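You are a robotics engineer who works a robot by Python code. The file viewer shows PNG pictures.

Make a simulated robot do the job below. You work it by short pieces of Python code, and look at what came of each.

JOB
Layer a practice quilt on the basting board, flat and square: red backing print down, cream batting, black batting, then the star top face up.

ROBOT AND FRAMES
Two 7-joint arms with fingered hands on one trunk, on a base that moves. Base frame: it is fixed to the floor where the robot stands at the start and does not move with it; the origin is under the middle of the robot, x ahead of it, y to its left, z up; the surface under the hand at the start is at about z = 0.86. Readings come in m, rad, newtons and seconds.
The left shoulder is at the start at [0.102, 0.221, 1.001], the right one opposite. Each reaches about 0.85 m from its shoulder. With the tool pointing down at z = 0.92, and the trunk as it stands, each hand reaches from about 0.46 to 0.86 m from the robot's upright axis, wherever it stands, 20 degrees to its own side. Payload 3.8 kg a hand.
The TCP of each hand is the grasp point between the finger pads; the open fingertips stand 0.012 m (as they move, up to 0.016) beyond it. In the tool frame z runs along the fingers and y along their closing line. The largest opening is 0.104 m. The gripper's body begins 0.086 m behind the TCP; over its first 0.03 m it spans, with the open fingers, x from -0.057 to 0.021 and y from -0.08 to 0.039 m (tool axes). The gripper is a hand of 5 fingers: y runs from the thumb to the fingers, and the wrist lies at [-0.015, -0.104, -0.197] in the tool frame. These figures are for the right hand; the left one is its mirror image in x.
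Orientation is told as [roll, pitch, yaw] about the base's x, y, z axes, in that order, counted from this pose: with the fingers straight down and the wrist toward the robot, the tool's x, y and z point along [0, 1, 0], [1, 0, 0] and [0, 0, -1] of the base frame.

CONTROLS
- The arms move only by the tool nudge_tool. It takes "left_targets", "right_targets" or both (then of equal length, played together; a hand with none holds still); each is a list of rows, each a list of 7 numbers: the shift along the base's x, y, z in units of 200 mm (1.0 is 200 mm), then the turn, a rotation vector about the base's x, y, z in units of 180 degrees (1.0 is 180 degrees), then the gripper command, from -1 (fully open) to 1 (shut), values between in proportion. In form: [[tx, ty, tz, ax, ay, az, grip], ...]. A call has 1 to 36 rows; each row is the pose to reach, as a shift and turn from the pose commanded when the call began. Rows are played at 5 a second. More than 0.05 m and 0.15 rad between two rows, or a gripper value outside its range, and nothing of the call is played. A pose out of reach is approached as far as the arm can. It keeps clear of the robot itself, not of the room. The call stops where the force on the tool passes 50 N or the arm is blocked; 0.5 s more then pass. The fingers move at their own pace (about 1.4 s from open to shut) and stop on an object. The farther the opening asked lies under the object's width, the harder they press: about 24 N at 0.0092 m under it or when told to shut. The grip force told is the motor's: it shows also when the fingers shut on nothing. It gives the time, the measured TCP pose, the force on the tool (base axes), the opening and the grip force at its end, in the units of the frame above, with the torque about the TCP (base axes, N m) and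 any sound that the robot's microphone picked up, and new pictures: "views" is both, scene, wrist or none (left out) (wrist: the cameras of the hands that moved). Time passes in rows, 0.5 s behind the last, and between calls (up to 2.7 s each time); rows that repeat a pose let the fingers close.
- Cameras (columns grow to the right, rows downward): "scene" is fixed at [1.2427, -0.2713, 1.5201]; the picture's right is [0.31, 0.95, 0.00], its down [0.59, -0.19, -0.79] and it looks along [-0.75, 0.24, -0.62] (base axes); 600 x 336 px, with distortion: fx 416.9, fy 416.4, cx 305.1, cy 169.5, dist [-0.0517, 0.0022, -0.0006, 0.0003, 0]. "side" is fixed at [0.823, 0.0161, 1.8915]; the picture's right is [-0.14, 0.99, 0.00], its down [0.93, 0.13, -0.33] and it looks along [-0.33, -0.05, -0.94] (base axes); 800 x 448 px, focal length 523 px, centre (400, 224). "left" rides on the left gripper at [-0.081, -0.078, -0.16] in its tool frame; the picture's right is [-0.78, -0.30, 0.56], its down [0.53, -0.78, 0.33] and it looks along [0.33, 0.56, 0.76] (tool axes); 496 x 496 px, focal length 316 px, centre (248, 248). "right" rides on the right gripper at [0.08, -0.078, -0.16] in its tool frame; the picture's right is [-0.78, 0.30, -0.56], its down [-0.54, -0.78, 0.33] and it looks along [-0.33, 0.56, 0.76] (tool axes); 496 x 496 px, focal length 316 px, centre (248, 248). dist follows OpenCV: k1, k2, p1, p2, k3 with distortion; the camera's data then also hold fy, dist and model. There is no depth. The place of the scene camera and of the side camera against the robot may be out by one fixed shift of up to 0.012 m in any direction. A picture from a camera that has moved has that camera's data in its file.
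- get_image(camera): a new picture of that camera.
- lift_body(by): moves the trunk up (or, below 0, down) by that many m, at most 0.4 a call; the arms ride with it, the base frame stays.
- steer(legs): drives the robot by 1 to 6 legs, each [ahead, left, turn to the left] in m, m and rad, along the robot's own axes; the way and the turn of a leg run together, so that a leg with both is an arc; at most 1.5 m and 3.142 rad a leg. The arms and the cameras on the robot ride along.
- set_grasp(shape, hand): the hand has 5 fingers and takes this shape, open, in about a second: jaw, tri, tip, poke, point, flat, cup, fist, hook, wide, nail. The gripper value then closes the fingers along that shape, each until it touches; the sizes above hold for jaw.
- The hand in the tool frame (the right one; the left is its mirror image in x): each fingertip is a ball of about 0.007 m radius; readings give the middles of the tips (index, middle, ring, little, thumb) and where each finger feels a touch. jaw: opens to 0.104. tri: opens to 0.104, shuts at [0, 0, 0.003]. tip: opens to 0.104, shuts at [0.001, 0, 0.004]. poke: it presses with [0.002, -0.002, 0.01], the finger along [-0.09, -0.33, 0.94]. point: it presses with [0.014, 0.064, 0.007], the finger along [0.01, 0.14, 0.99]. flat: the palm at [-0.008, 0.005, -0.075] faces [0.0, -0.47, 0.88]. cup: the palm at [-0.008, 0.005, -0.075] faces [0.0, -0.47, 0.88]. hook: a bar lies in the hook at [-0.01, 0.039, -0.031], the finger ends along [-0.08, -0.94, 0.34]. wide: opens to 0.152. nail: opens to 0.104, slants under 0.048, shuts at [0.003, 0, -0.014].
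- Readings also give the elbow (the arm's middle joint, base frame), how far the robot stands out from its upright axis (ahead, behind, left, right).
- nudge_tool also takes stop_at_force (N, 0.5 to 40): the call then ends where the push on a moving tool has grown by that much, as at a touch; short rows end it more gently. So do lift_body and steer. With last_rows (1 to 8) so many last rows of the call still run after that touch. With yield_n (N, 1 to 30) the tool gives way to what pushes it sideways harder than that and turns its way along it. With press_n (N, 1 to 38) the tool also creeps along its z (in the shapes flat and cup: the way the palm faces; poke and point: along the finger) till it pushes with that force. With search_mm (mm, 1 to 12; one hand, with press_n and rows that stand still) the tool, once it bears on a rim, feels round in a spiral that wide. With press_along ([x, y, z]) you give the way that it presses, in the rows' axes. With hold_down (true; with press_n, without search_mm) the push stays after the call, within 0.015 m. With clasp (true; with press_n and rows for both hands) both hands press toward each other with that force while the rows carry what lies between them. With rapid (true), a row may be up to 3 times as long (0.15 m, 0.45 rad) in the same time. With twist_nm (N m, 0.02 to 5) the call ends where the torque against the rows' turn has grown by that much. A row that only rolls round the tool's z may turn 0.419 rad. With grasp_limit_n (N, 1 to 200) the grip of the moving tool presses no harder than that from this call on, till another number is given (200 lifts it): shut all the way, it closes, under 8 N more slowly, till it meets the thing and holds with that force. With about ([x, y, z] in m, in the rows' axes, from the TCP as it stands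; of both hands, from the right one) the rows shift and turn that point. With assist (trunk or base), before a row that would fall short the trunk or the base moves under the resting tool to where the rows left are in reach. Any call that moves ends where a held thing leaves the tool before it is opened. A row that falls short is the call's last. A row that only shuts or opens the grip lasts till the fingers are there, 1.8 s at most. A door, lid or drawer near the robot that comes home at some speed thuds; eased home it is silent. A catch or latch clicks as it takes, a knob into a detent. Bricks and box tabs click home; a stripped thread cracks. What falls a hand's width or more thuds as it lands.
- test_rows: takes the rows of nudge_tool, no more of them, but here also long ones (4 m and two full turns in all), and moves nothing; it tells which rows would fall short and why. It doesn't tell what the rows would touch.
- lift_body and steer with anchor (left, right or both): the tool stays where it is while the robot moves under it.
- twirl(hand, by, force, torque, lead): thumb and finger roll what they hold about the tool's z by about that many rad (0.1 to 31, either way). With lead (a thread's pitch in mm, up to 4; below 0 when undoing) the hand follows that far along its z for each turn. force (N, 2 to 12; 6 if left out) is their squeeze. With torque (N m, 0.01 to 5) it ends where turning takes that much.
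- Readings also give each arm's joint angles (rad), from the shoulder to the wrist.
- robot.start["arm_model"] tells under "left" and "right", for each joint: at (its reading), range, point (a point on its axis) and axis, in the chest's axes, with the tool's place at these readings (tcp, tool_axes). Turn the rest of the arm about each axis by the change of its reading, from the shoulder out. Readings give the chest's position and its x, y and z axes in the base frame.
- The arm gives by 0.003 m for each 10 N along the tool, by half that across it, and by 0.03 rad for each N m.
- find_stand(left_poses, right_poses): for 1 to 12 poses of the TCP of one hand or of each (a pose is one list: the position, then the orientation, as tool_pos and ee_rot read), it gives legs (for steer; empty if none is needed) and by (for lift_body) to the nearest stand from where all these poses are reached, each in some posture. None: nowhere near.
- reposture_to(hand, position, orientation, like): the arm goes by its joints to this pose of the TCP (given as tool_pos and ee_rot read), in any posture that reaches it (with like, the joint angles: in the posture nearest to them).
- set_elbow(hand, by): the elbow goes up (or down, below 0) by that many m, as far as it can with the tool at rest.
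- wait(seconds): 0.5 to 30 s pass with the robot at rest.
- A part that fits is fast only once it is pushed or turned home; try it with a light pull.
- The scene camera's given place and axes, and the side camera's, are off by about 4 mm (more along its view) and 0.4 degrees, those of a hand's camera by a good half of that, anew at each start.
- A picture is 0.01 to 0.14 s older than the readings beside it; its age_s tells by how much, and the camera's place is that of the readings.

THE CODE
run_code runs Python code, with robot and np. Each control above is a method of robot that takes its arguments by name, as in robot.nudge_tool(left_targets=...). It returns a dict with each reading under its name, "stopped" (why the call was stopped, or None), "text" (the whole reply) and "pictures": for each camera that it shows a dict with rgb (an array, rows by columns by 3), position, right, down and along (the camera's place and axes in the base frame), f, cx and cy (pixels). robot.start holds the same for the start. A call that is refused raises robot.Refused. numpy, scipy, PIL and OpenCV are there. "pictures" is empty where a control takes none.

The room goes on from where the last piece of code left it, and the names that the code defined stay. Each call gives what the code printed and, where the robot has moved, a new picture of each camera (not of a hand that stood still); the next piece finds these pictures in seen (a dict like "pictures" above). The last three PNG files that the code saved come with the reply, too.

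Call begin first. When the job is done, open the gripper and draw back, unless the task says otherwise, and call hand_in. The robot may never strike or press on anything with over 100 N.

Request:
begin()

```text
The code runs in /workdir/runs/start0.
time_s: 0.0
left_tool_pos: [0.6093, 0.0673, 1.1615]
left_ee_rot: [0.001, 0.001, -0.002]
left_wrist_force: [0.1, -0.1, -0.1]
left_wrist_torque: [0.03, 0.0, 0.0]
left_grip_width: 0.1038
left_gripper_force: 0.1
left_shape: jaw
left_fingertips: [[-0.006, 0.0576, 0.0029], [0.0111, 0.0591, 0.004], [0.0276, 0.0598, -0.0004], [0.0438, 0.0573, -0.0187], [0.0, -0.0598, 0.0018]]
left_joint angles: [2.203, 0.166, -0.775, 1.121, 0.881, -2.011, 0.651]
left_elbow: [0.3737, 0.2483, 1.1093]
right_tool_pos: [0.4577, -0.3824, 1.1123]
right_ee_rot: [0.0, 0.001, 0.0]
right_wrist_force: [0.8, -0.8, -0.5]
right_wrist_torque: [-0.03, 0.0, -0.01]
right_grip_width: 0.1037
right_gripper_force: 0.0
right_shape: jaw
right_fingertips: [[0.0058, 0.0571, 0.0038], [-0.0109, 0.0582, 0.0034], [-0.0278, 0.0587, 0.0001], [-0.0432, 0.0571, -0.0195], [0.0, -0.0592, 0.0022]]
right_joint angles: [0.602, 1.957, 0.424, 1.789, 1.927, -1.517, 0.36]
right_elbow: [0.0923, -0.4843, 1.1231]
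trunk travel left (down, up): [-0.1, 0.356]
robot x, y, heading: [0.001, -0.0004, 0.002]
stands out: [0.686, 0.328, 0.327, 0.56]
chest position: [0.0639, 0.0005, 1.0144]
chest axes: [[0.9459, 0.0, -0.3246], [0.0, 1.0, 0.0001], [0.3246, -0.0001, 0.9459]]
at 0 s; pictures: scene, right, left, side
```

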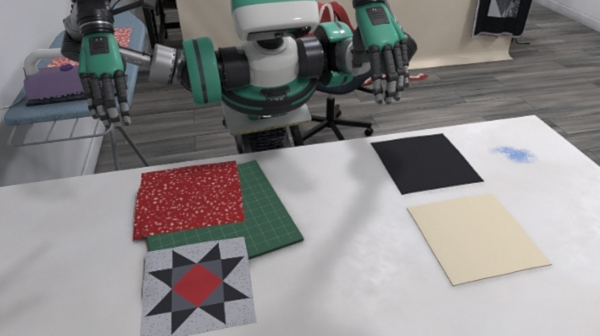

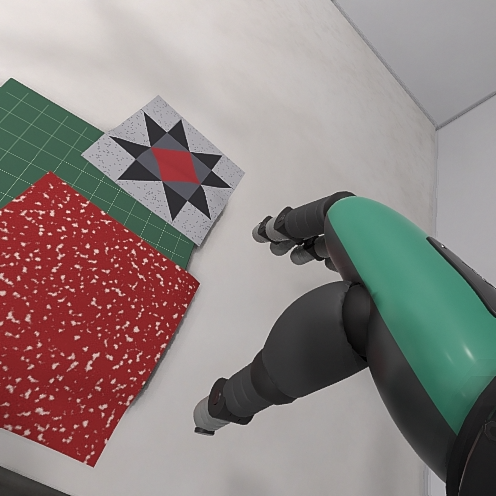

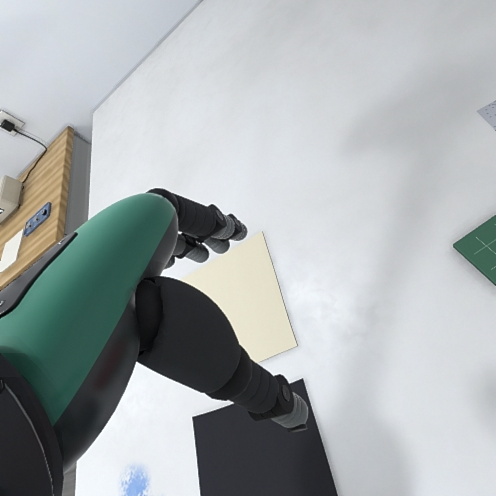

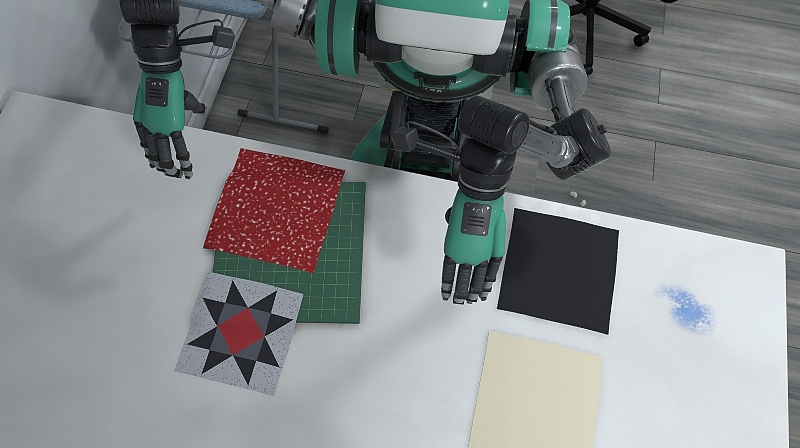

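```python
import numpy as np, cv2
from PIL import Image
S=robot.start
print(S.keys())
for k,v in S['pictures'].items():
    print(k,{a:(b if a!='rgb' else b.shape) for a,b in v.items()})
print(S['arm_model'])
im=S['pictures']['side']['rgb']
Image.fromarray(im[120:420,150:400]).resize((1000,1200),Image.LANCZOS).save('a.png')
im=S['pictures']['scene']['rgb']
Image.fromarray(im[140:336,100:330]).resize((1150,980),Image.LANCZOS).save('b.png')
im=S['pictures']['right']['rgb']
Image.fromarray(im[60:496,0:280]).resize((840,1308),Image.LANCZOS).save('c.png')
```

```text
dict_keys(['stopped', 'text', 'time_s', 'left_tool_pos', 'left_ee_rot', 'left_wrist_force', 'left_wrist_torque', 'left_grip_width', 'left_gripper_force', 'left_shape', 'left_fingertips', 'left_joint angles', 'left_elbow', 'right_tool_pos', 'right_ee_rot', 'right_wrist_force', 'right_wrist_torque', 'right_grip_width', 'right_gripper_force', 'right_shape', 'right_fingertips', 'right_joint angles', 'right_elbow', 'trunk travel left (down, up)', 'robot x, y, heading', 'stands out', 'chest position', 'chest axes', 'pictures', 'arm_model'])
scene {'position': array([ 1.2427, -0.2713,  1.5201]), 'right': array([0.311 , 0.9504, 0.    ]), 'down': array([ 0.5886, -0.1926, -0.7851]), 'along': array([-0.7462,  0.2442, -0.6193]), 'f': 416.9, 'cx': 305.1, 'cy': 169.5, 'fy': 416.4, 'dist': array([-0.0517,  0.0022, -0.0006,  0.0003,  0.    ]), 'model': 'radial', 'age_s': 0.077, 'rgb': (336, 600, 3)}
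right {'position': array([ 0.3784, -0.3008,  1.2742]), 'right': array([ 0.2951, -0.7768,  0.5563]), 'down': array([-0.7769, -0.534 , -0.3335]), 'along': array([ 0.5561, -0.3338, -0.7612]), 'f': 316.4, 'cx': 248.0, 'cy': 248.0, 'age_s': 0.02, 'rgb': (496, 496, 3)}
left {'position': array([ 0.5324, -0.0124,  1.3221]), 'right': array([-0.2967, -0.7764, -0.556 ]), 'down': array([-0.777 ,  0.5348, -0.3321]), 'along': array([ 0.5552,  0.3335, -0.7619]), 'f': 316.4, 'cx': 248.0, 'cy': 248.0, 'age_s': 0.044, 'rgb': (496, 496, 3)}
side {'position': array([0.823 , 0.0161, 1.8915]), 'right': array([-0.1371,  0.9906,  0.    ]), 'down': array([ 0.9337,  0.1293, -0.334 ]), 'along': array([-0.3308, -0.0458, -0.9426]), 'f': 522.6, 'cx': 400.0, 'cy': 224.0, 'age_s': 0.054, 'rgb': (448, 800, 3)}
{'left': {'at': [2.20173, 0.16633, -0.7744, 1.12015, 0.88069, -2.0101, 0.65118], 'range': [[-1.15192, 2.96706], [-0.40143, 2.56563], [-2.56563, 2.56563], [0.03491, 2.51327], [-2.86234, 2.86234], [-2.00713, 2.00713], [-3.00197, 3.00197]], 'point': [[0.0396, 0.1522, 0.0002], [0.0396, 0.2212, 0.0001], [0.1093, 0.2357, 0.0511], [0.2624, 0.2492, 0.1892], [0.2932, 0.2049, 0.284], [0.3046, 0.0826, 0.4701], [0.3501, 0.0826, 0.4393]], 'axis': [[0.0, -1.0, 0.0001], [-0.5902, 0.0001, 0.8073], [-0.7961, -0.1657, -0.582], [0.5083, -0.705, -0.4946], [-0.0512, 0.5485, -0.8346], [-0.3394, -0.7955, -0.502], [-0.8283, -0.0001, 0.5603]], 'slides': [False, False, False, False, False, False, False], 'tcp': [0.4674, 0.0676, 0.3174], 'tool_axes': [[-0.0002, 1.0, -0.0001], [0.9459, 0.0003, 0.3243], [0.3243, 0.0, -0.9459]]}, 'right': {'at': [0.60301, 1.95704, 0.42377, 1.78844, 1.92667, -1.51687, 0.35884], 'range': [[-1.15192, 2.96706], [-0.40143, 2.56563], [-2.56563, 2.56563], [0.03491, 2.51327], [-2.86234, 2.86234], [-2.00713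, 2.00713], [-3.00197, 3.00197]], 'point': [[0.0396, -0.152, 0.0002], [0.0396, -0.221, 0.0002], [0.0209, -0.3022, 0.0274], [-0.007, -0.4869, 0.1154], [0.0498, -0.4758, 0.2078], [0.1765, -0.3975, 0.3738], [0.2221, -0.3974, 0.343]], 'axis': [[0.0, -1.0, 0.0001], [-0.8234, 0.0, -0.5674], [-0.2138, -0.9263, 0.3103], [-0.8177, 0.3435, 0.4619], [0.568, 0.3513, 0.7443], [0.1973, -0.9361, 0.2912], [0.8285, 0.0004, -0.56]], 'slides': [False, False, False, False, False, False, False], 'tcp': [0.3393, -0.3824, 0.2211], 'tool_axes': [[-0.0007, 1.0, -0.0003], [0.9458, 0.0008, 0.3246], [0.3246, 0.0, -0.9458]]}}
at 0 s; pictures: a.png, b.png, c.png
```

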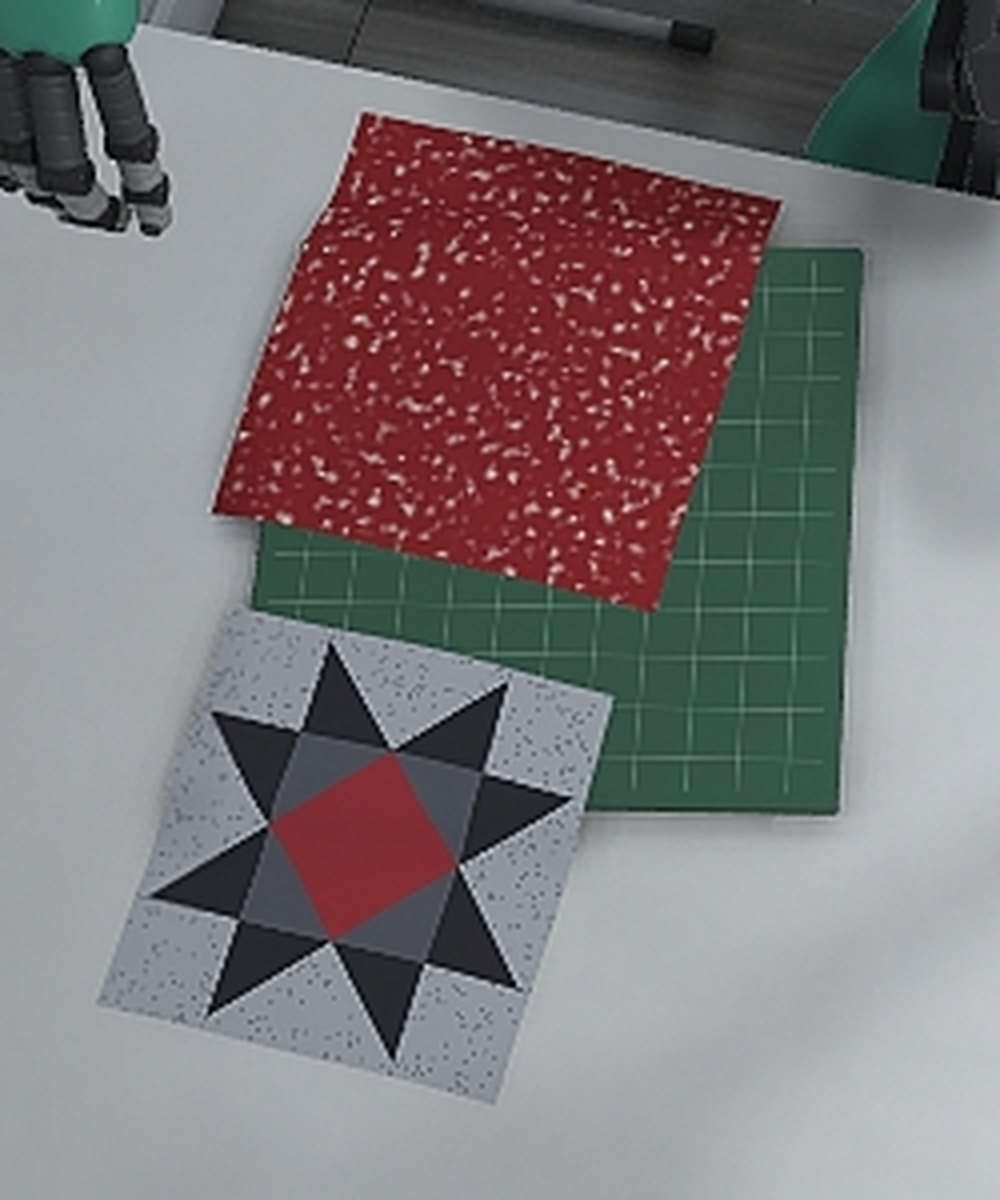

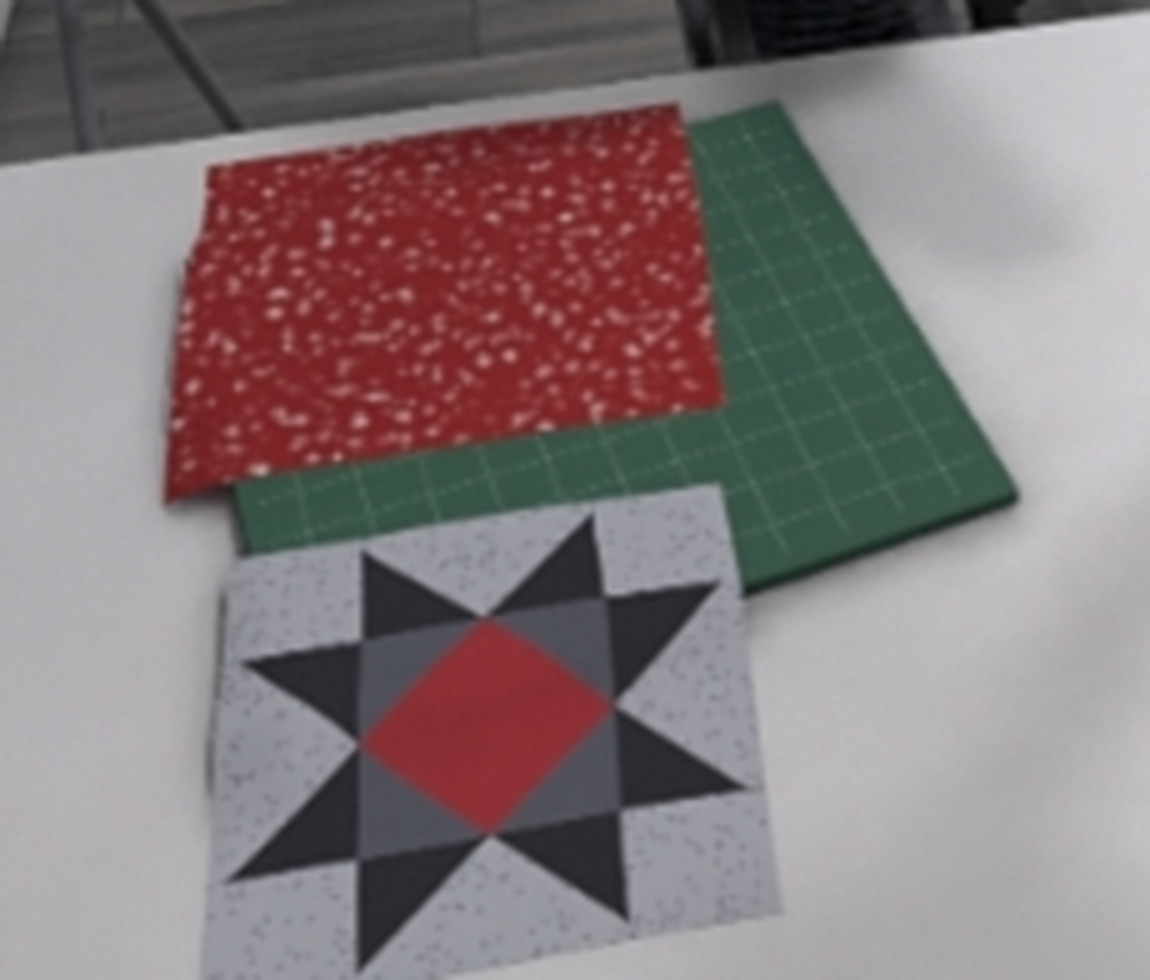

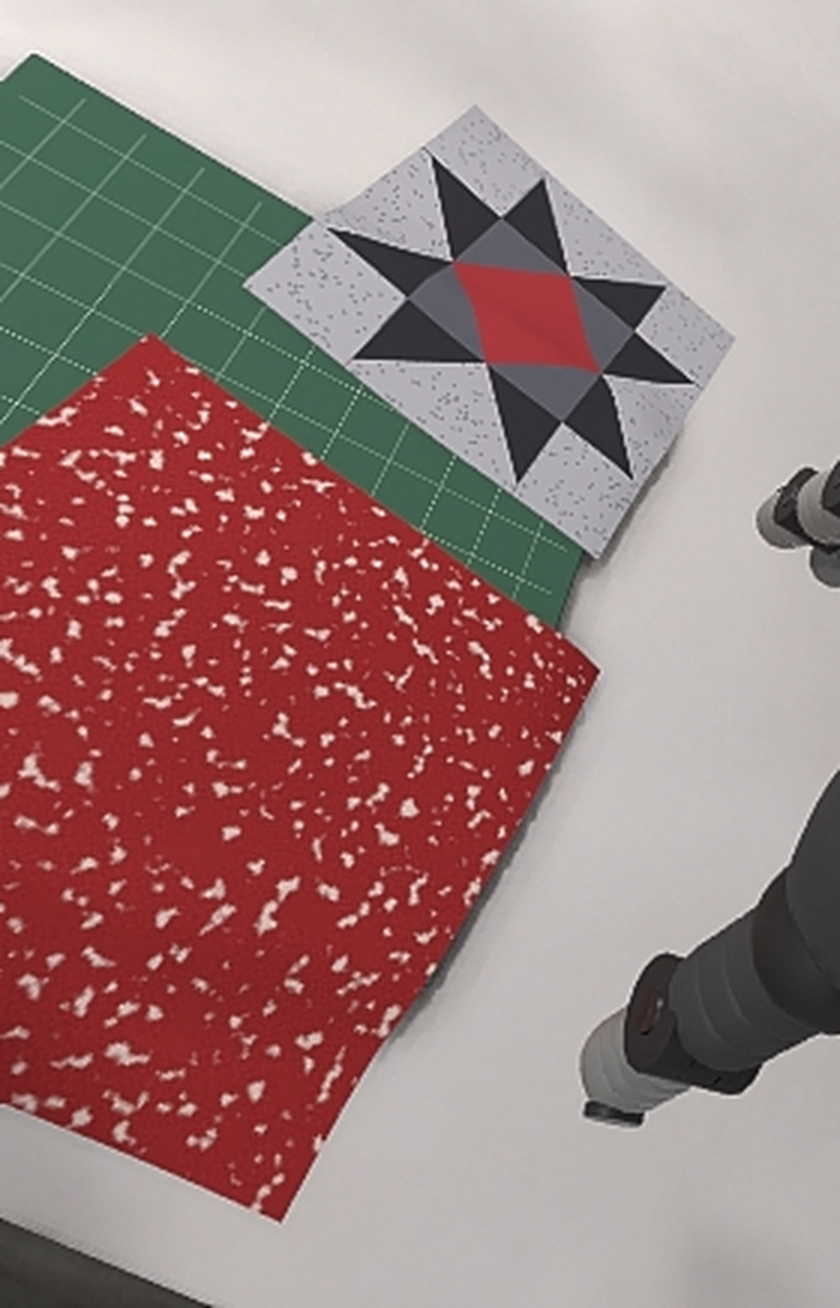

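```python
from scipy.spatial.transform import Rotation as Rot
def ray(c,u,v):
    fy=c.get('fy',c['f'])
    if 'dist' in c:
        K=np.array([[c['f'],0,c['cx']],[0,fy,c['cy']],[0,0,1]])
        x,y=cv2.undistortPoints(np.array([[[u,v]]],float),K,np.array(c['dist'])).ravel()
    else:
        x=(u-c['cx'])/c['f'];y=(v-c['cy'])/fy
    d=c['along']+x*c['right']+y*c['down']
    return np.array(c['position']),d/np.linalg.norm(d)
def onz(c,u,v,z):
    p,d=ray(c,u,v); return p+d*(z-p[2])/d[2]
def proj(c,P):
    P=np.asarray(P,float)-c['position']
    z=P@c['along'];x=P@c['right']/z;y=P@c['down']/z
    if 'dist' in c:
        k1,k2,p1,p2,k3=c['dist'];r2=x*x+y*y
        s=1+k1*r2+k2*r2*r2+k3*r2**3
        x,y=x*s+2*p1*x*y+p2*(r2+2*x*x),y*s+p1*(r2+2*y*y)+2*p2*x*y
    u=c['f']*x+c['cx'];v=c.get('fy',c['f'])*y+c['cy']
    u=np.where(z>0,u,-1e4)
    return np.stack([u,v],-1)
def tri(obs):
    A=np.zeros((3,3));b=np.zeros(3);L=[]
    for c,u,v in obs:
        p,d=ray(c,u,v);M=np.eye(3)-np.outer(d,d);A+=M;b+=M@p;L.append((p,M))
    X=np.linalg.solve(A,b)
    return X,[round(float(np.linalg.norm(M@(X-p))),4) for p,M in L]
def top(c,z,xr=(0.2,0.9),yr=(-0.55,0.55),res=0.001,grid=0.05,fn=None):
    # picture: up = +x, left = +y
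    xs=np.arange(xr[1],xr[0],-res);ys=np.arange(yr[1],yr[0],-res)
    X,Y=np.meshgrid(xs,ys,indexing='ij')
    uv=proj(c,np.stack([X,Y,np.full_like(X,z)],-1)).astype(np.float32)
    im=cv2.remap(c['rgb'],uv[...,0]-0.5,uv[...,1]-0.5,cv2.INTER_CUBIC)
    if grid:
        ov=im.copy()
        for x in np.arange(np.ceil(xr[0]/grid)*grid,xr[1],grid):
            r=int(round((xr[1]-x)/res));cv2.line(ov,(0,r),(im.shape[1],r),(0,200,255),1)
        for y in np.arange(np.ceil(yr[0]/grid)*grid,yr[1],grid):
            r=int(round((yr[1]-y)/res));cv2.line(ov,(r,0),(r,im.shape[0]),(0,200,255),1)
        im=cv2.addWeighted(ov,0.35,im,0.65,0)
        for x in np.arange(np.ceil(xr[0]/grid)*grid,xr[1],grid):
            r=int(round((xr[1]-x)/res));cv2.putText(im,'%.2f'%x,(0,r-2),0,0.4,(0,0,255),1)
        for y in np.arange(np.ceil(yr[0]/grid)*grid,yr[1],grid):
            r=int(round((yr[1]-y)/res));cv2.putText(im,'%.2f'%y,(r+1,12),0,0.4,(0,0,255),1)
    if fn: Image.fromarray(im).save(fn)
    return im
P0=S['pictures']
top(P0['side'],0.86,fn='a.png');top(P0['scene'],0.86,fn='b.png');top(P0['right'],0.86,fn='c.png')
# triangulate corners
def sd(u,v): return (P0['side'],150+u/4,120+v/4)
def sc(u,v): return (P0['scene'],100+u/5,140+v/5)
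def rt(u,v): return (P0['right'],u/3,60+v/3)
for n,o in dict(board_fl=[sd(838,811),sc(1017,492),rt(33,54)],red_fl=[sd(657,611),sc(725,405),rt(151,333)],red_fr=[sd(212,513),sc(165,503),rt(601,673)],red_nr=[sd(362,113),sc(208,167),rt(281,1221)],star_nl=[sd(615,696),sc(719,484),rt(243,287)],star_fl=[sd(495,1104),sc(783,912),rt(475,105)],board_nl=[sd(863,249),sc(778,100)],red_nl=[sd(782,202),sc(679,103)]).items():
    print(n,tri(o))
```

```text
board_fl (array([ 0.67901827, -0.08670363,  0.87184337]), [0.0037, 0.0042, 0.0022])
red_fl (array([ 0.59418218, -0.19231916,  0.8744595 ]), [0.0041, 0.0042, 0.0022])
red_fr (array([ 0.57205538, -0.42918885,  0.86633606]), [0.0033, 0.003, 0.0013])
red_nr (array([ 0.33587942, -0.40829535,  0.86154556]), [0.0024, 0.0032, 0.0021])
star_nl (array([ 0.63860405, -0.20452636,  0.87375222]), [0.0036, 0.0037, 0.0018])
star_fl (array([ 0.83444431, -0.22355753,  0.86436349]), [0.0035, 0.0037, 0.002])
board_nl (array([ 0.37798434, -0.12171005,  0.86596093]), [0.0024, 0.0024])
red_nl (array([ 0.35310022, -0.1705561 ,  0.85773339]), [0.002, 0.002])
at 0 s; pictures: a.png, b.png, c.png
```

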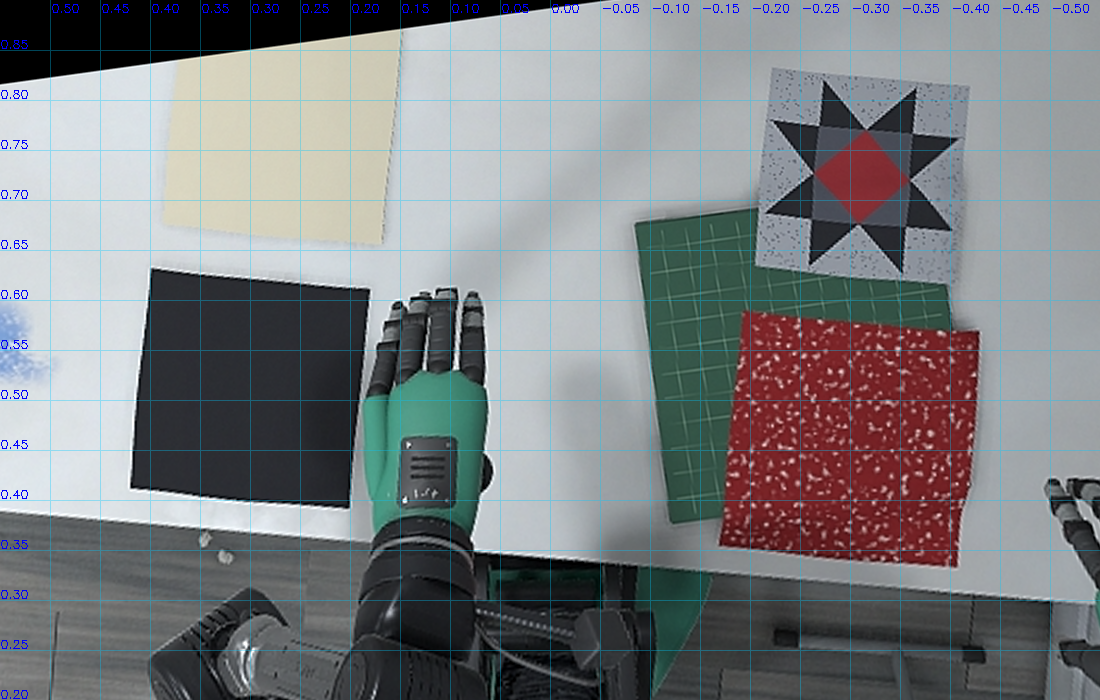

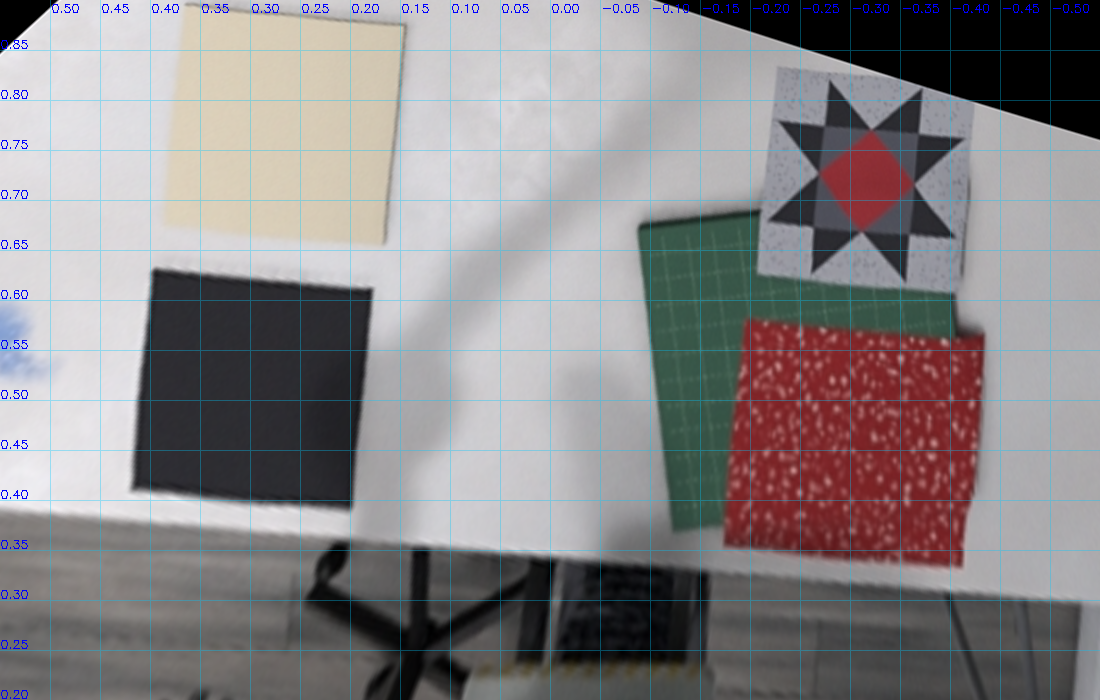

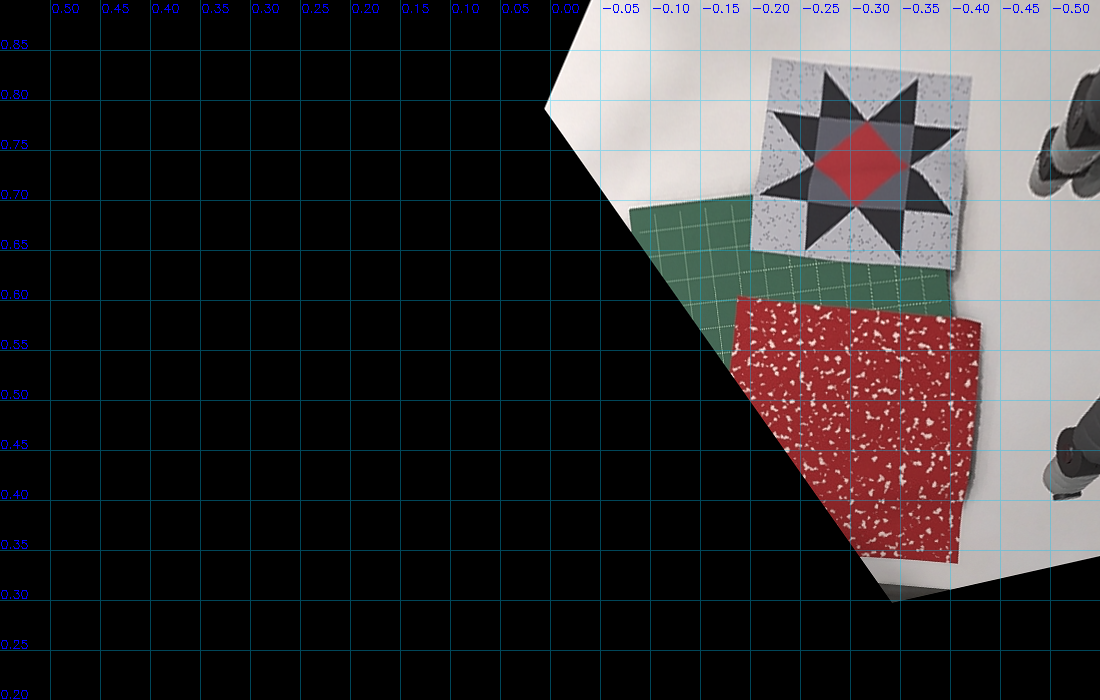

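```python
top(P0['side'],0.0,xr=(-1.0,0.6),yr=(-1.3,1.3),res=0.0025,grid=0.2,fn='a.png')
top(P0['scene'],0.0,xr=(-1.6,0.4),yr=(-1.3,1.3),res=0.0025,grid=0.2,fn='b.png')
Image.fromarray(P0['scene']['rgb'][0:200]).resize((1500,500),Image.LANCZOS).save('c.png')
print(S['text'])
```

```text
time_s: 0.0
left_tool_pos: [0.6093, 0.0673, 1.1615]
left_ee_rot: [0.001, 0.001, -0.002]
left_wrist_force: [0.1, -0.1, -0.1]
left_wrist_torque: [0.03, 0.0, 0.0]
left_grip_width: 0.1038
left_gripper_force: 0.1
left_shape: jaw
left_fingertips: [[-0.006, 0.0576, 0.0029], [0.0111, 0.0591, 0.004], [0.0276, 0.0598, -0.0004], [0.0438, 0.0573, -0.0187], [0.0, -0.0598, 0.0018]]
left_joint angles: [2.203, 0.166, -0.775, 1.121, 0.881, -2.011, 0.651]
left_elbow: [0.3737, 0.2483, 1.1093]
right_tool_pos: [0.4577, -0.3824, 1.1123]
right_ee_rot: [0.0, 0.001, 0.0]
right_wrist_force: [0.8, -0.8, -0.5]
right_wrist_torque: [-0.03, 0.0, -0.01]
right_grip_width: 0.1037
right_gripper_force: 0.0
right_shape: jaw
right_fingertips: [[0.0058, 0.0571, 0.0038], [-0.0109, 0.0582, 0.0034], [-0.0278, 0.0587, 0.0001], [-0.0432, 0.0571, -0.0195], [0.0, -0.0592, 0.0022]]
right_joint angles: [0.602, 1.957, 0.424, 1.789, 1.927, -1.517, 0.36]
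right_elbow: [0.0923, -0.4843, 1.1231]
trunk travel left (down, up): [-0.1, 0.356]
robot x, y, heading: [0.001, -0.0004, 0.002]
stands out: [0.686, 0.328, 0.327, 0.56]
chest position: [0.0639, 0.0005, 1.0144]
chest axes: [[0.9459, 0.0, -0.3246], [0.0, 1.0, 0.0001], [0.3246, -0.0001, 0.9459]]
at 0 s; pictures: a.png, b.png, c.png
```

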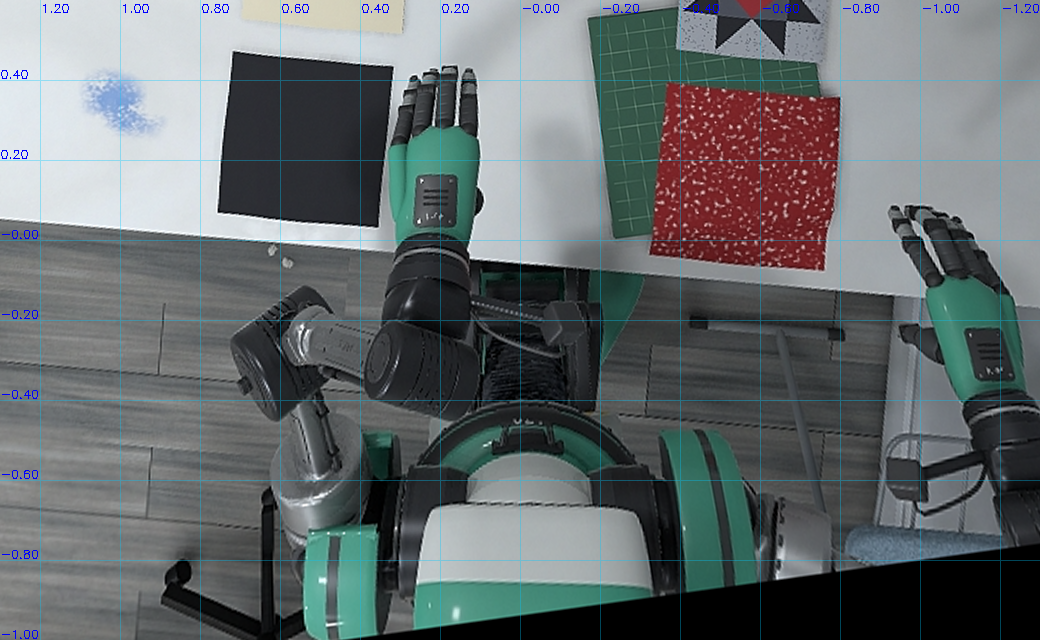

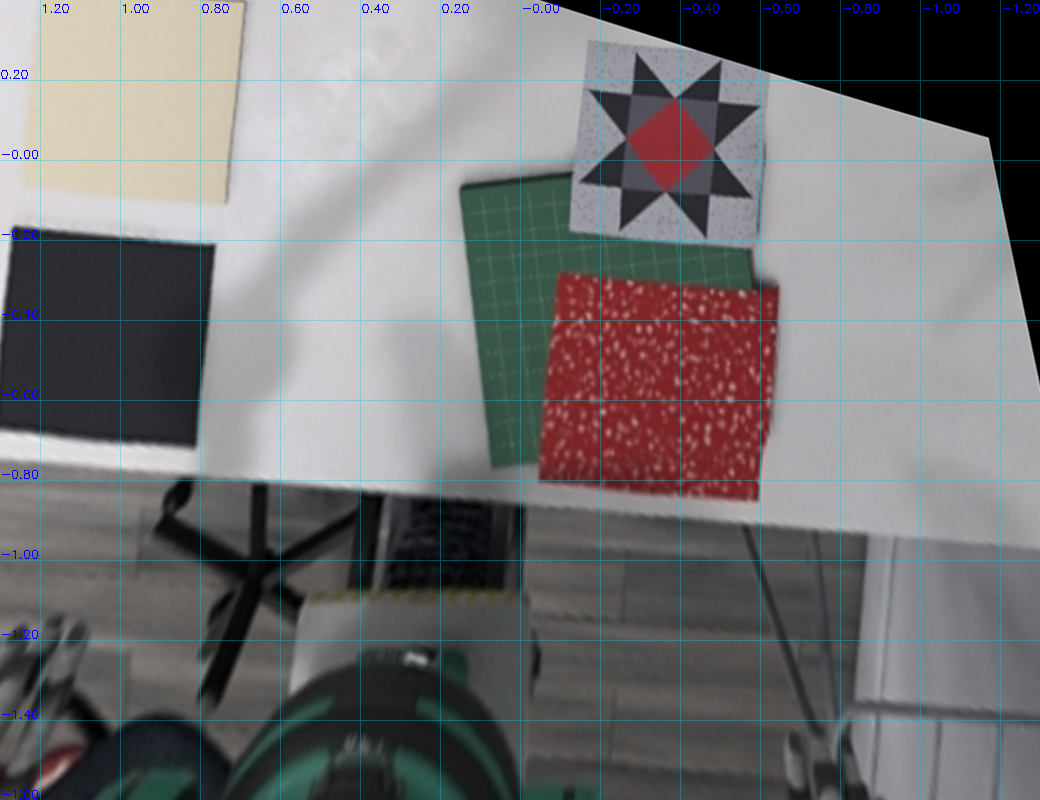

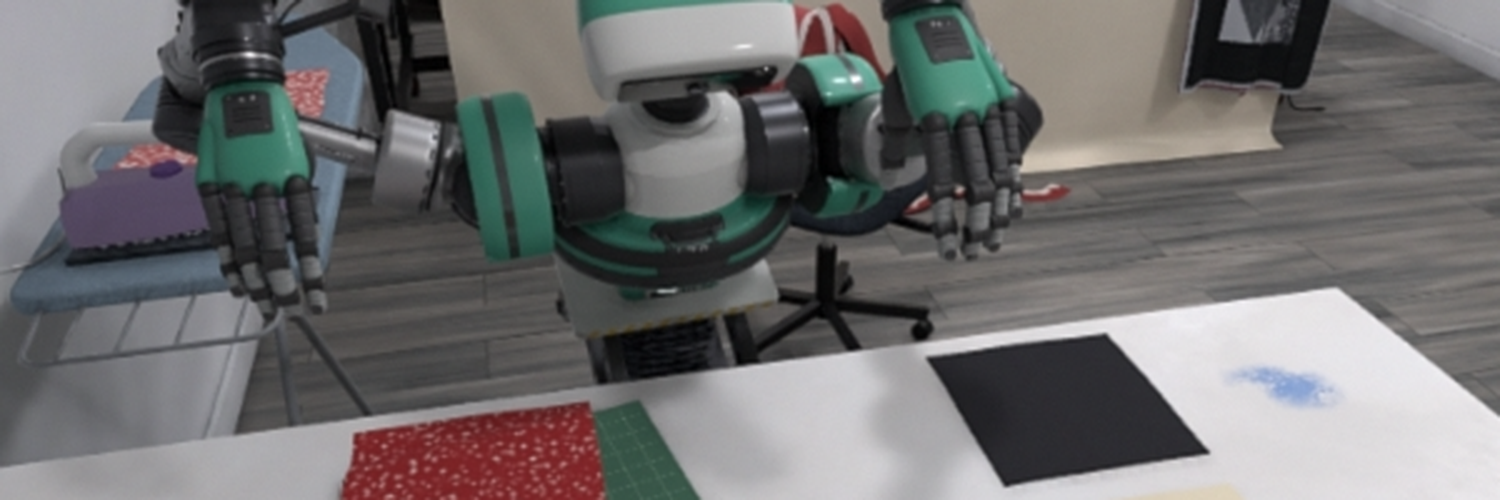

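```python
R0=np.array([[0,1,0],[1,0,0],[0,0,-1.]])
st=dict(S)
def upd(r):
    global st
    for k,v in r.items():
        if k!='pictures': st[k]=v
    return r
def rpy(*a): return Rot.from_euler('xyz',a,degrees=True)
def cur(h): return np.array(st[h+'_tool_pos'],float),Rot.from_euler('xyz',st[h+'_ee_rot'])
G={'left':-1.0,'right':-1.0}
def gw(w): return float(np.clip(1-2*w/0.104,-1,1))
def pose(p,o): return list(map(float,p))+list(map(float,o.as_euler('xyz')))
print(onz(P0['side'],265,15,0.85),onz(P0['scene'],6,118,0.85),onz(P0['scene'],144,28,0.85),onz(P0['scene'],27,104,0.87),onz(P0['scene'],85,100,0.87))
def fs(name,L,R):
    try:
        r=robot.find_stand(left_poses=[pose(*a) for a in L],right_poses=[pose(*a) for a in R])
        print(name,{k:v for k,v in r.items() if k not in('pictures',)} if isinstance(r,dict) else r)
    except Exception as e: print(name,'ERR',e)
for nm,oL,oR in [('roll20',rpy(-20,0,6),rpy(20,0,6)),('yaw30',rpy(0,0,-24),rpy(0,0,36)),('mix',rpy(-10,0,-12),rpy(10,0,24))]:
    fs(nm+' far',[((0.64,-0.15,0.885),oL),((0.55,-0.15,1.13),oL)],[((0.665,-0.34,0.885),oR),((0.57,-0.34,1.13),oR)])
    fs(nm+' near',[((0.43,-0.17,0.885),oL),((0.55,-0.15,1.13),oL)],[((0.45,-0.37,0.885),oR),((0.57,-0.34,1.13),oR)])
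```

```text
[-0.0379706  -0.43885714  0.85      ] [-0.11230619 -0.83031499  0.85      ] [-0.81370015 -0.39021606  0.85      ] [-0.1474554 -0.7663781  0.87     ] [-0.11151646 -0.58323439  0.87      ]
roll20 far {'stopped': None, 'text': 'legs: [[0.075, -0.075, 0.0]]\nby: 0.0', 'legs': [[0.075, -0.075, 0.0]], 'by': 0.0}
roll20 near {'stopped': None, 'text': 'legs: [[0.075, -0.075, 0.0]]\nby: 0.0', 'legs': [[0.075, -0.075, 0.0]], 'by': 0.0}
yaw30 far {'stopped': None, 'text': 'legs: [[0.075, -0.075, 0.0]]\nby: 0.0', 'legs': [[0.075, -0.075, 0.0]], 'by': 0.0}
yaw30 near {'stopped': None, 'text': 'legs: [[0.075, -0.075, 0.0]]\nby: 0.0', 'legs': [[0.075, -0.075, 0.0]], 'by': 0.0}
mix far {'stopped': None, 'text': 'legs: [[0.075, -0.075, 0.0]]\nby: 0.0', 'legs': [[0.075, -0.075, 0.0]], 'by': 0.0}
mix near {'stopped': None, 'text': 'legs: [[0.075, -0.075, 0.0]]\nby: 0.0', 'legs': [[0.075, -0.075, 0.0]], 'by': 0.0}
at 0 s; pictures: scene, side
```

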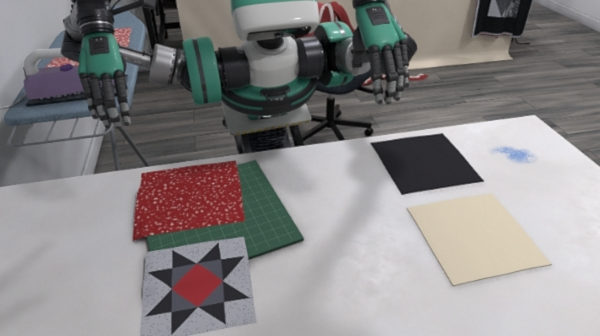

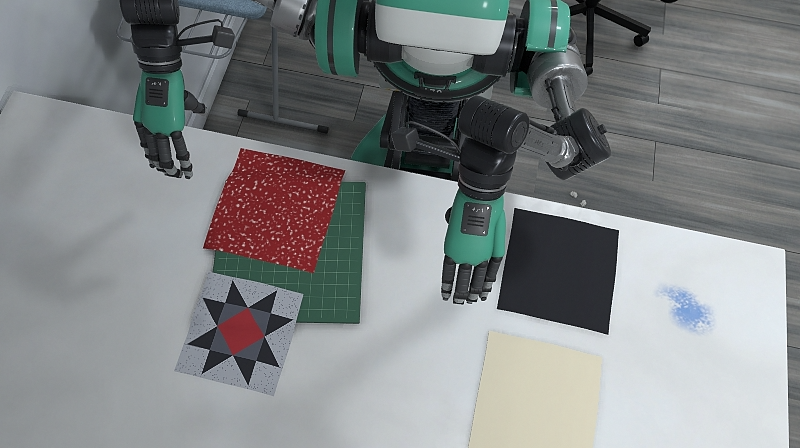

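```python
AM=S['arm_model']
from scipy.optimize import least_squares
def rodr(a,t):
    K=np.array([[0,-a[2],a[1]],[a[2],0,-a[0]],[-a[1],a[0],0]]);return np.eye(3)+np.sin(t)*K+(1-np.cos(t))*K@K
for h in AM:
    AM[h]['A']=[np.array(a)/np.linalg.norm(a) for a in AM[h]['axis']];AM[h]['P']=[np.array(a) for a in AM[h]['point']]
def fk(h,q,cp,cR):
    m=AM[h];R=np.eye(3);t=np.zeros(3);pts=[]
    for i in range(7):
        pts.append(R@m['P'][i]+t)
        Ri=rodr(m['A'][i],q[i]-m['at'][i]);ti=m['P'][i]-Ri@m['P'][i]
        t=R@ti+t;R=R@Ri
    p=R@np.array(m['tcp'])+t;T=R@np.array(m['tool_axes']).T
    return cp+cR@p,cR@T,[cp+cR@x for x in pts]
cp0=np.array(S['chest position']);cR0=np.array(S['chest axes']).T
def chest(x,y,hd,dz=0,bow=None):
    Rz=rpy(0,0,hd).as_matrix()
    return np.array([x,y,0])+Rz@cp0+[0,0,dz],Rz@cR0
def ik(h,p,o,ch,q0=None):
    m=AM[h];rg=np.array(m['range']);mid=rg.mean(1);hw=(rg[:,1]-rg[:,0])/2
    Tt=o.as_matrix()@R0
    if q0 is None:q0=np.array([1.0,0.8,0,1.3,1.2,-1.4,0.5])
    def f(q):
        pp,T,_=fk(h,q,*ch)
        return np.r_[(pp-p)*100,Rot.from_matrix(T@Tt.T).as_rotvec()*30,0.1*((q-mid)/hw)**3]
    s=least_squares(f,np.clip(q0,rg[:,0]+.01,rg[:,1]-.01),bounds=(rg[:,0],rg[:,1]),max_nfev=60)
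    pp,T,pts=fk(h,s.x,*ch)
    return s.x,np.linalg.norm(s.fun[:6])/100,np.min(np.minimum(s.x-rg[:,0],rg[:,1]-s.x)),pts
for h in AM:
    p,T,pts=fk(h,S[h+'_joint angles'],cp0,cR0);print(h,p.round(3),np.round(pts,3))
def show(stand,L,R):
    ch=chest(*stand);print('stand',stand)
    for h,ps in(('left',L),('right',R)):
        q=np.array(S[h+'_joint angles'])
        for p,o in ps:
            q,e,mg,pts=ik(h,np.array(p),o,ch,q)
            print('  ',h,p,'err %.3f mg %.2f'%(e,mg),q.round(2),'elb',pts[3].round(2))
oL,oR=rpy(-10,0,-18),rpy(10,0,24)
for stand in[(0,-0.08,-15,0),(0,-0.08,-15,0.15),(0,-0.08,-15,0.3),(-0.08,-0.06,-15,0.15)]:
    show(stand,[((0.64,-0.15,0.885),oL),((0.55,-0.15,1.13),oL),((0.43,-0.17,0.885),oL)],[((0.665,-0.34,0.885),oR),((0.57,-0.34,1.13),oR),((0.45,-0.37,0.885),oR)])
```

```text
left [0.609 0.068 1.163] [[0.101 0.153 1.002]
 [0.101 0.222 1.002]
 [0.184 0.236 1.027]
 [0.373 0.25  1.109]
 [0.433 0.205 1.188]
 [0.504 0.083 1.361]
 [0.537 0.083 1.317]]
right [ 0.457 -0.382  1.113] [[ 0.101 -0.152  1.002]
 [ 0.101 -0.221  1.002]
 [ 0.093 -0.302  1.034]
 [ 0.095 -0.486  1.126]
 [ 0.179 -0.475  1.195]
 [ 0.352 -0.397  1.31 ]
 [ 0.386 -0.397  1.266]]
stand (0, -0.08, -15, 0)
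   left (0.64, -0.15, 0.885) err 0.000 mg 0.59 [ 1.67  0.7  -1.07  1.74  1.03 -1.42  0.93] elb [0.43 0.21 0.96]
   left (0.55, -0.15, 1.13) err 0.000 mg 0.28 [ 2.34  0.59 -1.16  1.57  1.49 -1.73  1.  ] elb [0.41 0.18 1.12]
   left (0.43, -0.17, 0.885) err 0.000 mg 0.13 [ 2.12  0.78 -1.49  2.39  1.2  -1.47  1.64] elb [0.42 0.23 1.05]
   right (0.665, -0.34, 0.885) err 0.015 mg 0.00 [-1.11  2.57  1.57  1.19  1.85 -1.01 -0.05] elb [ 0.26 -0.52  1.04]
   right (0.57, -0.34, 1.13) err 0.007 mg 0.00 [-0.64  2.57  1.57  1.12  2.08 -1.42  0.04] elb [ 0.21 -0.5   1.15]
   right (0.45, -0.37, 0.885) err 0.000 mg 0.44 [-0.38  1.99  0.84  2.07  1.99 -0.83  0.12] elb [ 0.08 -0.6   1.09]
stand (0, -0.08, -15, 0.15)
   left (0.64, -0.15, 0.885) err 0.000 mg 0.77 [ 1.37  0.72 -1.12  1.74  0.79 -1.18  0.97] elb [0.4  0.22 1.04]
   left (0.55, -0.15, 1.13) err 0.000 mg 0.46 [ 2.03  0.77 -1.2   1.96  1.31 -1.54  1.16] elb [0.42 0.23 1.19]
   left (0.43, -0.17, 0.885) err 0.000 mg 0.13 [ 1.53  0.79 -1.52  2.39  0.6  -1.45  1.62] elb [0.41 0.23 1.07]
   right (0.665, -0.34, 0.885) err 0.023 mg 0.00 [-1.15  2.57  1.2   1.24  2.03 -0.63 -0.16] elb [ 0.26 -0.52  1.16]
   right (0.57, -0.34, 1.13) err 0.000 mg 0.17 [-0.68  2.4   1.27  1.49  2.11 -1.05  0.06] elb [ 0.19 -0.54  1.27]
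   right (0.45, -0.37, 0.885) err 0.000 mg 0.44 [-0.6   2.09  0.59  2.07  1.76 -0.42  0.15] elb [ 0.12 -0.59  1.23]
stand (0, -0.08, -15, 0.3)
   left (0.64, -0.15, 0.885) err 0.000 mg 0.97 [ 1.03  0.57 -1.02  1.51  0.52 -0.94  0.88] elb [0.36 0.19 1.11]
   left (0.55, -0.15, 1.13) err 0.000 mg 0.40 [ 1.53  0.81 -1.11  2.11  0.91 -1.44  1.18] elb [0.41 0.24 1.23]
   left (0.43, -0.17, 0.885) err 0.000 mg 0.39 [ 0.68  0.65 -1.11  2.12  0.06 -1.26  1.26] elb [0.29 0.23 1.07]
   right (0.665, -0.34, 0.885) err 0.082 mg 0.00 [-1.15  2.57  0.84  1.36  2.27 -0.23 -0.33] elb [ 0.25 -0.52  1.3 ]
   right (0.57, -0.34, 1.13) err 0.000 mg 0.20 [-0.81  2.36  1.05  1.64  2.02 -0.7   0.05] elb [ 0.2  -0.55  1.38]
   right (0.45, -0.37, 0.885) err 0.000 mg 0.13 [-0.92  2.43  0.41  1.83  2.    0.07 -0.07] elb [ 0.21 -0.55  1.35]
stand (-0.08, -0.06, -15, 0.15)
   left (0.64, -0.15, 0.885) err 0.000 mg 0.83 [ 1.32  0.43 -0.86  1.33  0.71 -1.18  0.65] elb [0.33 0.16 1.02]
   left (0.55, -0.15, 1.13) err 0.000 mg 0.36 [ 1.78  0.53 -0.9   1.63  1.04 -1.65  0.88] elb [0.36 0.18 1.14]
   left (0.43, -0.17, 0.885) err 0.000 mg 0.39 [ 1.52  0.73 -1.42  2.12  0.68 -1.32  1.43] elb [0.33 0.24 1.07]
   right (0.665, -0.34, 0.885) err 0.085 mg 0.00 [-1.15  2.57  1.2   1.16  2.1  -0.57 -0.26] elb [ 0.18 -0.5   1.16]
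   right (0.57, -0.34, 1.13) err 0.014 mg 0.00 [-0.94  2.57  1.57  1.11  1.95 -1.17 -0.08] elb [ 0.17 -0.49  1.23]
   right (0.45, -0.37, 0.885) err 0.000 mg 0.32 [-0.84  2.25  0.83  1.73  2.06 -0.49 -0.14] elb [ 0.09 -0.56  1.21]
at 0 s; pictures: none, as the robot has not moved
```

```python
r=upd(robot.lift_body(by=0.25));print(r['text'])
```

```text
time_s: 3.7
left_tool_pos: [0.612, 0.0682, 1.4099]
left_ee_rot: [-0.003, -0.004, 0.001]
left_wrist_force: [0.1, 0.0, 0.4]
left_wrist_torque: [0.03, 0.01, 0.0]
left_grip_width: 0.1038
left_gripper_force: 0.1
left_shape: jaw
left_fingertips: [[-0.006, 0.0576, 0.0029], [0.0111, 0.0591, 0.004], [0.0276, 0.0598, -0.0004], [0.0438, 0.0573, -0.0187], [0.0, -0.0598, 0.0018]]
left_joint angles: [1.883, -0.045, -0.55, 0.689, 0.51, -1.806, 0.389]
left_elbow: [0.2928, 0.1904, 1.3798]
right_tool_pos: [0.4601, -0.3825, 1.3604]
right_ee_rot: [0.0, -0.002, 0.002]
right_wrist_force: [-0.2, 0.9, -0.3]
right_wrist_torque: [-0.03, 0.05, 0.01]
right_grip_width: 0.1037
right_gripper_force: 0.0
right_shape: jaw
right_fingertips: [[0.0058, 0.0571, 0.0038], [-0.0109, 0.0582, 0.0034], [-0.0278, 0.0587, 0.0001], [-0.0432, 0.0571, -0.0195], [0.0, -0.0592, 0.0022]]
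right_joint angles: [-0.03, 2.101, 0.496, 1.623, 1.965, -1.285, 0.302]
right_elbow: [0.0565, -0.4666, 1.4339]
trunk travel left (down, up): [-0.35, 0.106]
robot x, y, heading: [0.0011, -0.0004, 0.002]
stands out: [0.687, 0.328, 0.293, 0.54]
chest position: [-0.0196, -0.0003, 1.2785]
chest axes: [[0.9995, 0.0, -0.0327], [0.0, 1.0, 0.0002], [0.0327, -0.0002, 0.9995]]
at 4 s; pictures: scene, right, left, side
```

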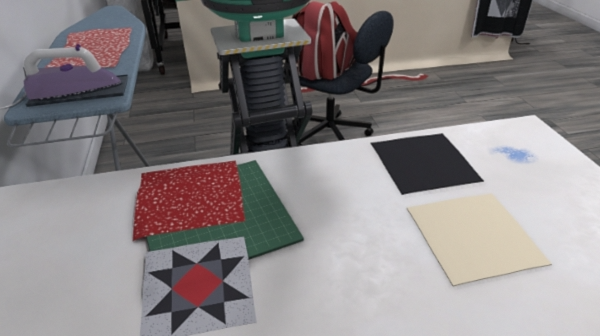

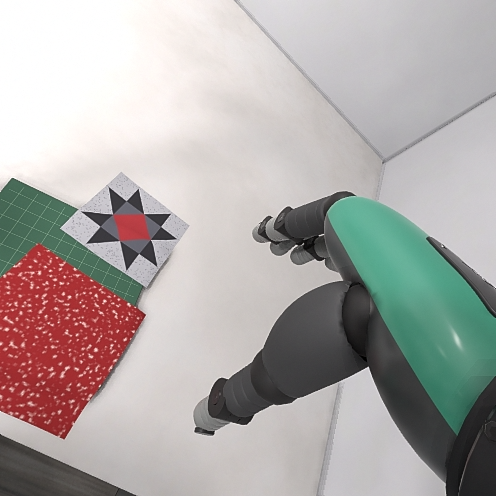

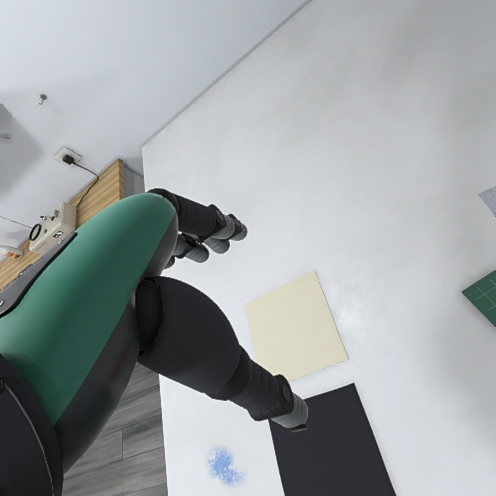

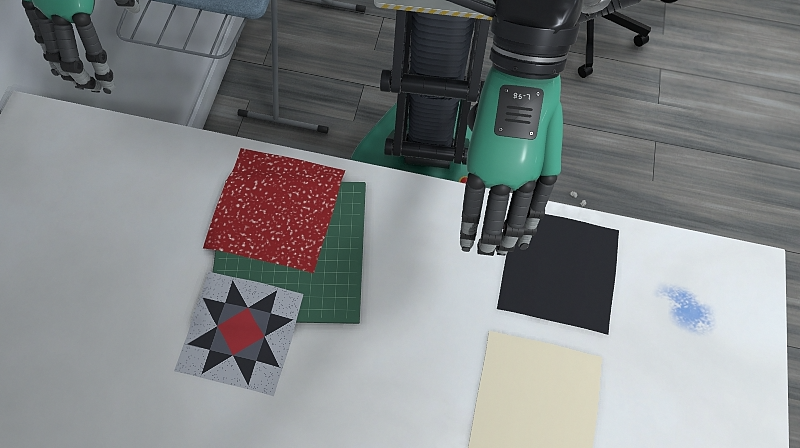

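```python
P1=dict(seen)
def chest(x,y,hd,dz=0):
    Rz=rpy(0,0,hd).as_matrix();a=dz/0.25
    cp=np.array([0.063-0.084*a,0,1.0144+0.264*a]);bow=18.9-17*a
    return np.array([x,y,0])+Rz@cp,Rz@rpy(0,bow,0).as_matrix()
QL=np.array([1.1,0.6,-1.0,1.5,0.5,-1.0,0.9]);QR=np.array([1.1,0.6,1.0,1.5,-0.5,-1.0,-0.9])
for h,q in(('left',QL),('right',QL),('right',QR),('right',QR*[1,1,1,1,-1,1,-1]),('right',QR*[1,1,-1,1,1,1,1])):
    p,T,pts=fk(h,q,*chest(0,0,0,.25));print(h,q,p.round(3),Rot.from_matrix(T@R0.T).as_euler('xyz',degrees=True).round())
```

```text
left [ 1.1  0.6 -1.   1.5  0.5 -1.   0.9] [0.672 0.134 1.078] [ -7. -19.   1.]
right [ 1.1  0.6 -1.   1.5  0.5 -1.   0.9] [ 0.672 -0.134  1.079] [  7. -19.  -1.]
right [ 1.1  0.6  1.   1.5 -0.5 -1.  -0.9] [ 0.251 -0.867  1.307] [-40. -32. -46.]
right [ 1.1  0.6  1.   1.5  0.5 -1.   0.9] [ 0.394 -0.765  1.47 ] [109.  -1. -90.]
right [ 1.1  0.6 -1.   1.5 -0.5 -1.  -0.9] [ 0.704 -0.265  1.276] [-127.   26.   24.]
at 4 s; pictures: none, as the robot has not moved
```

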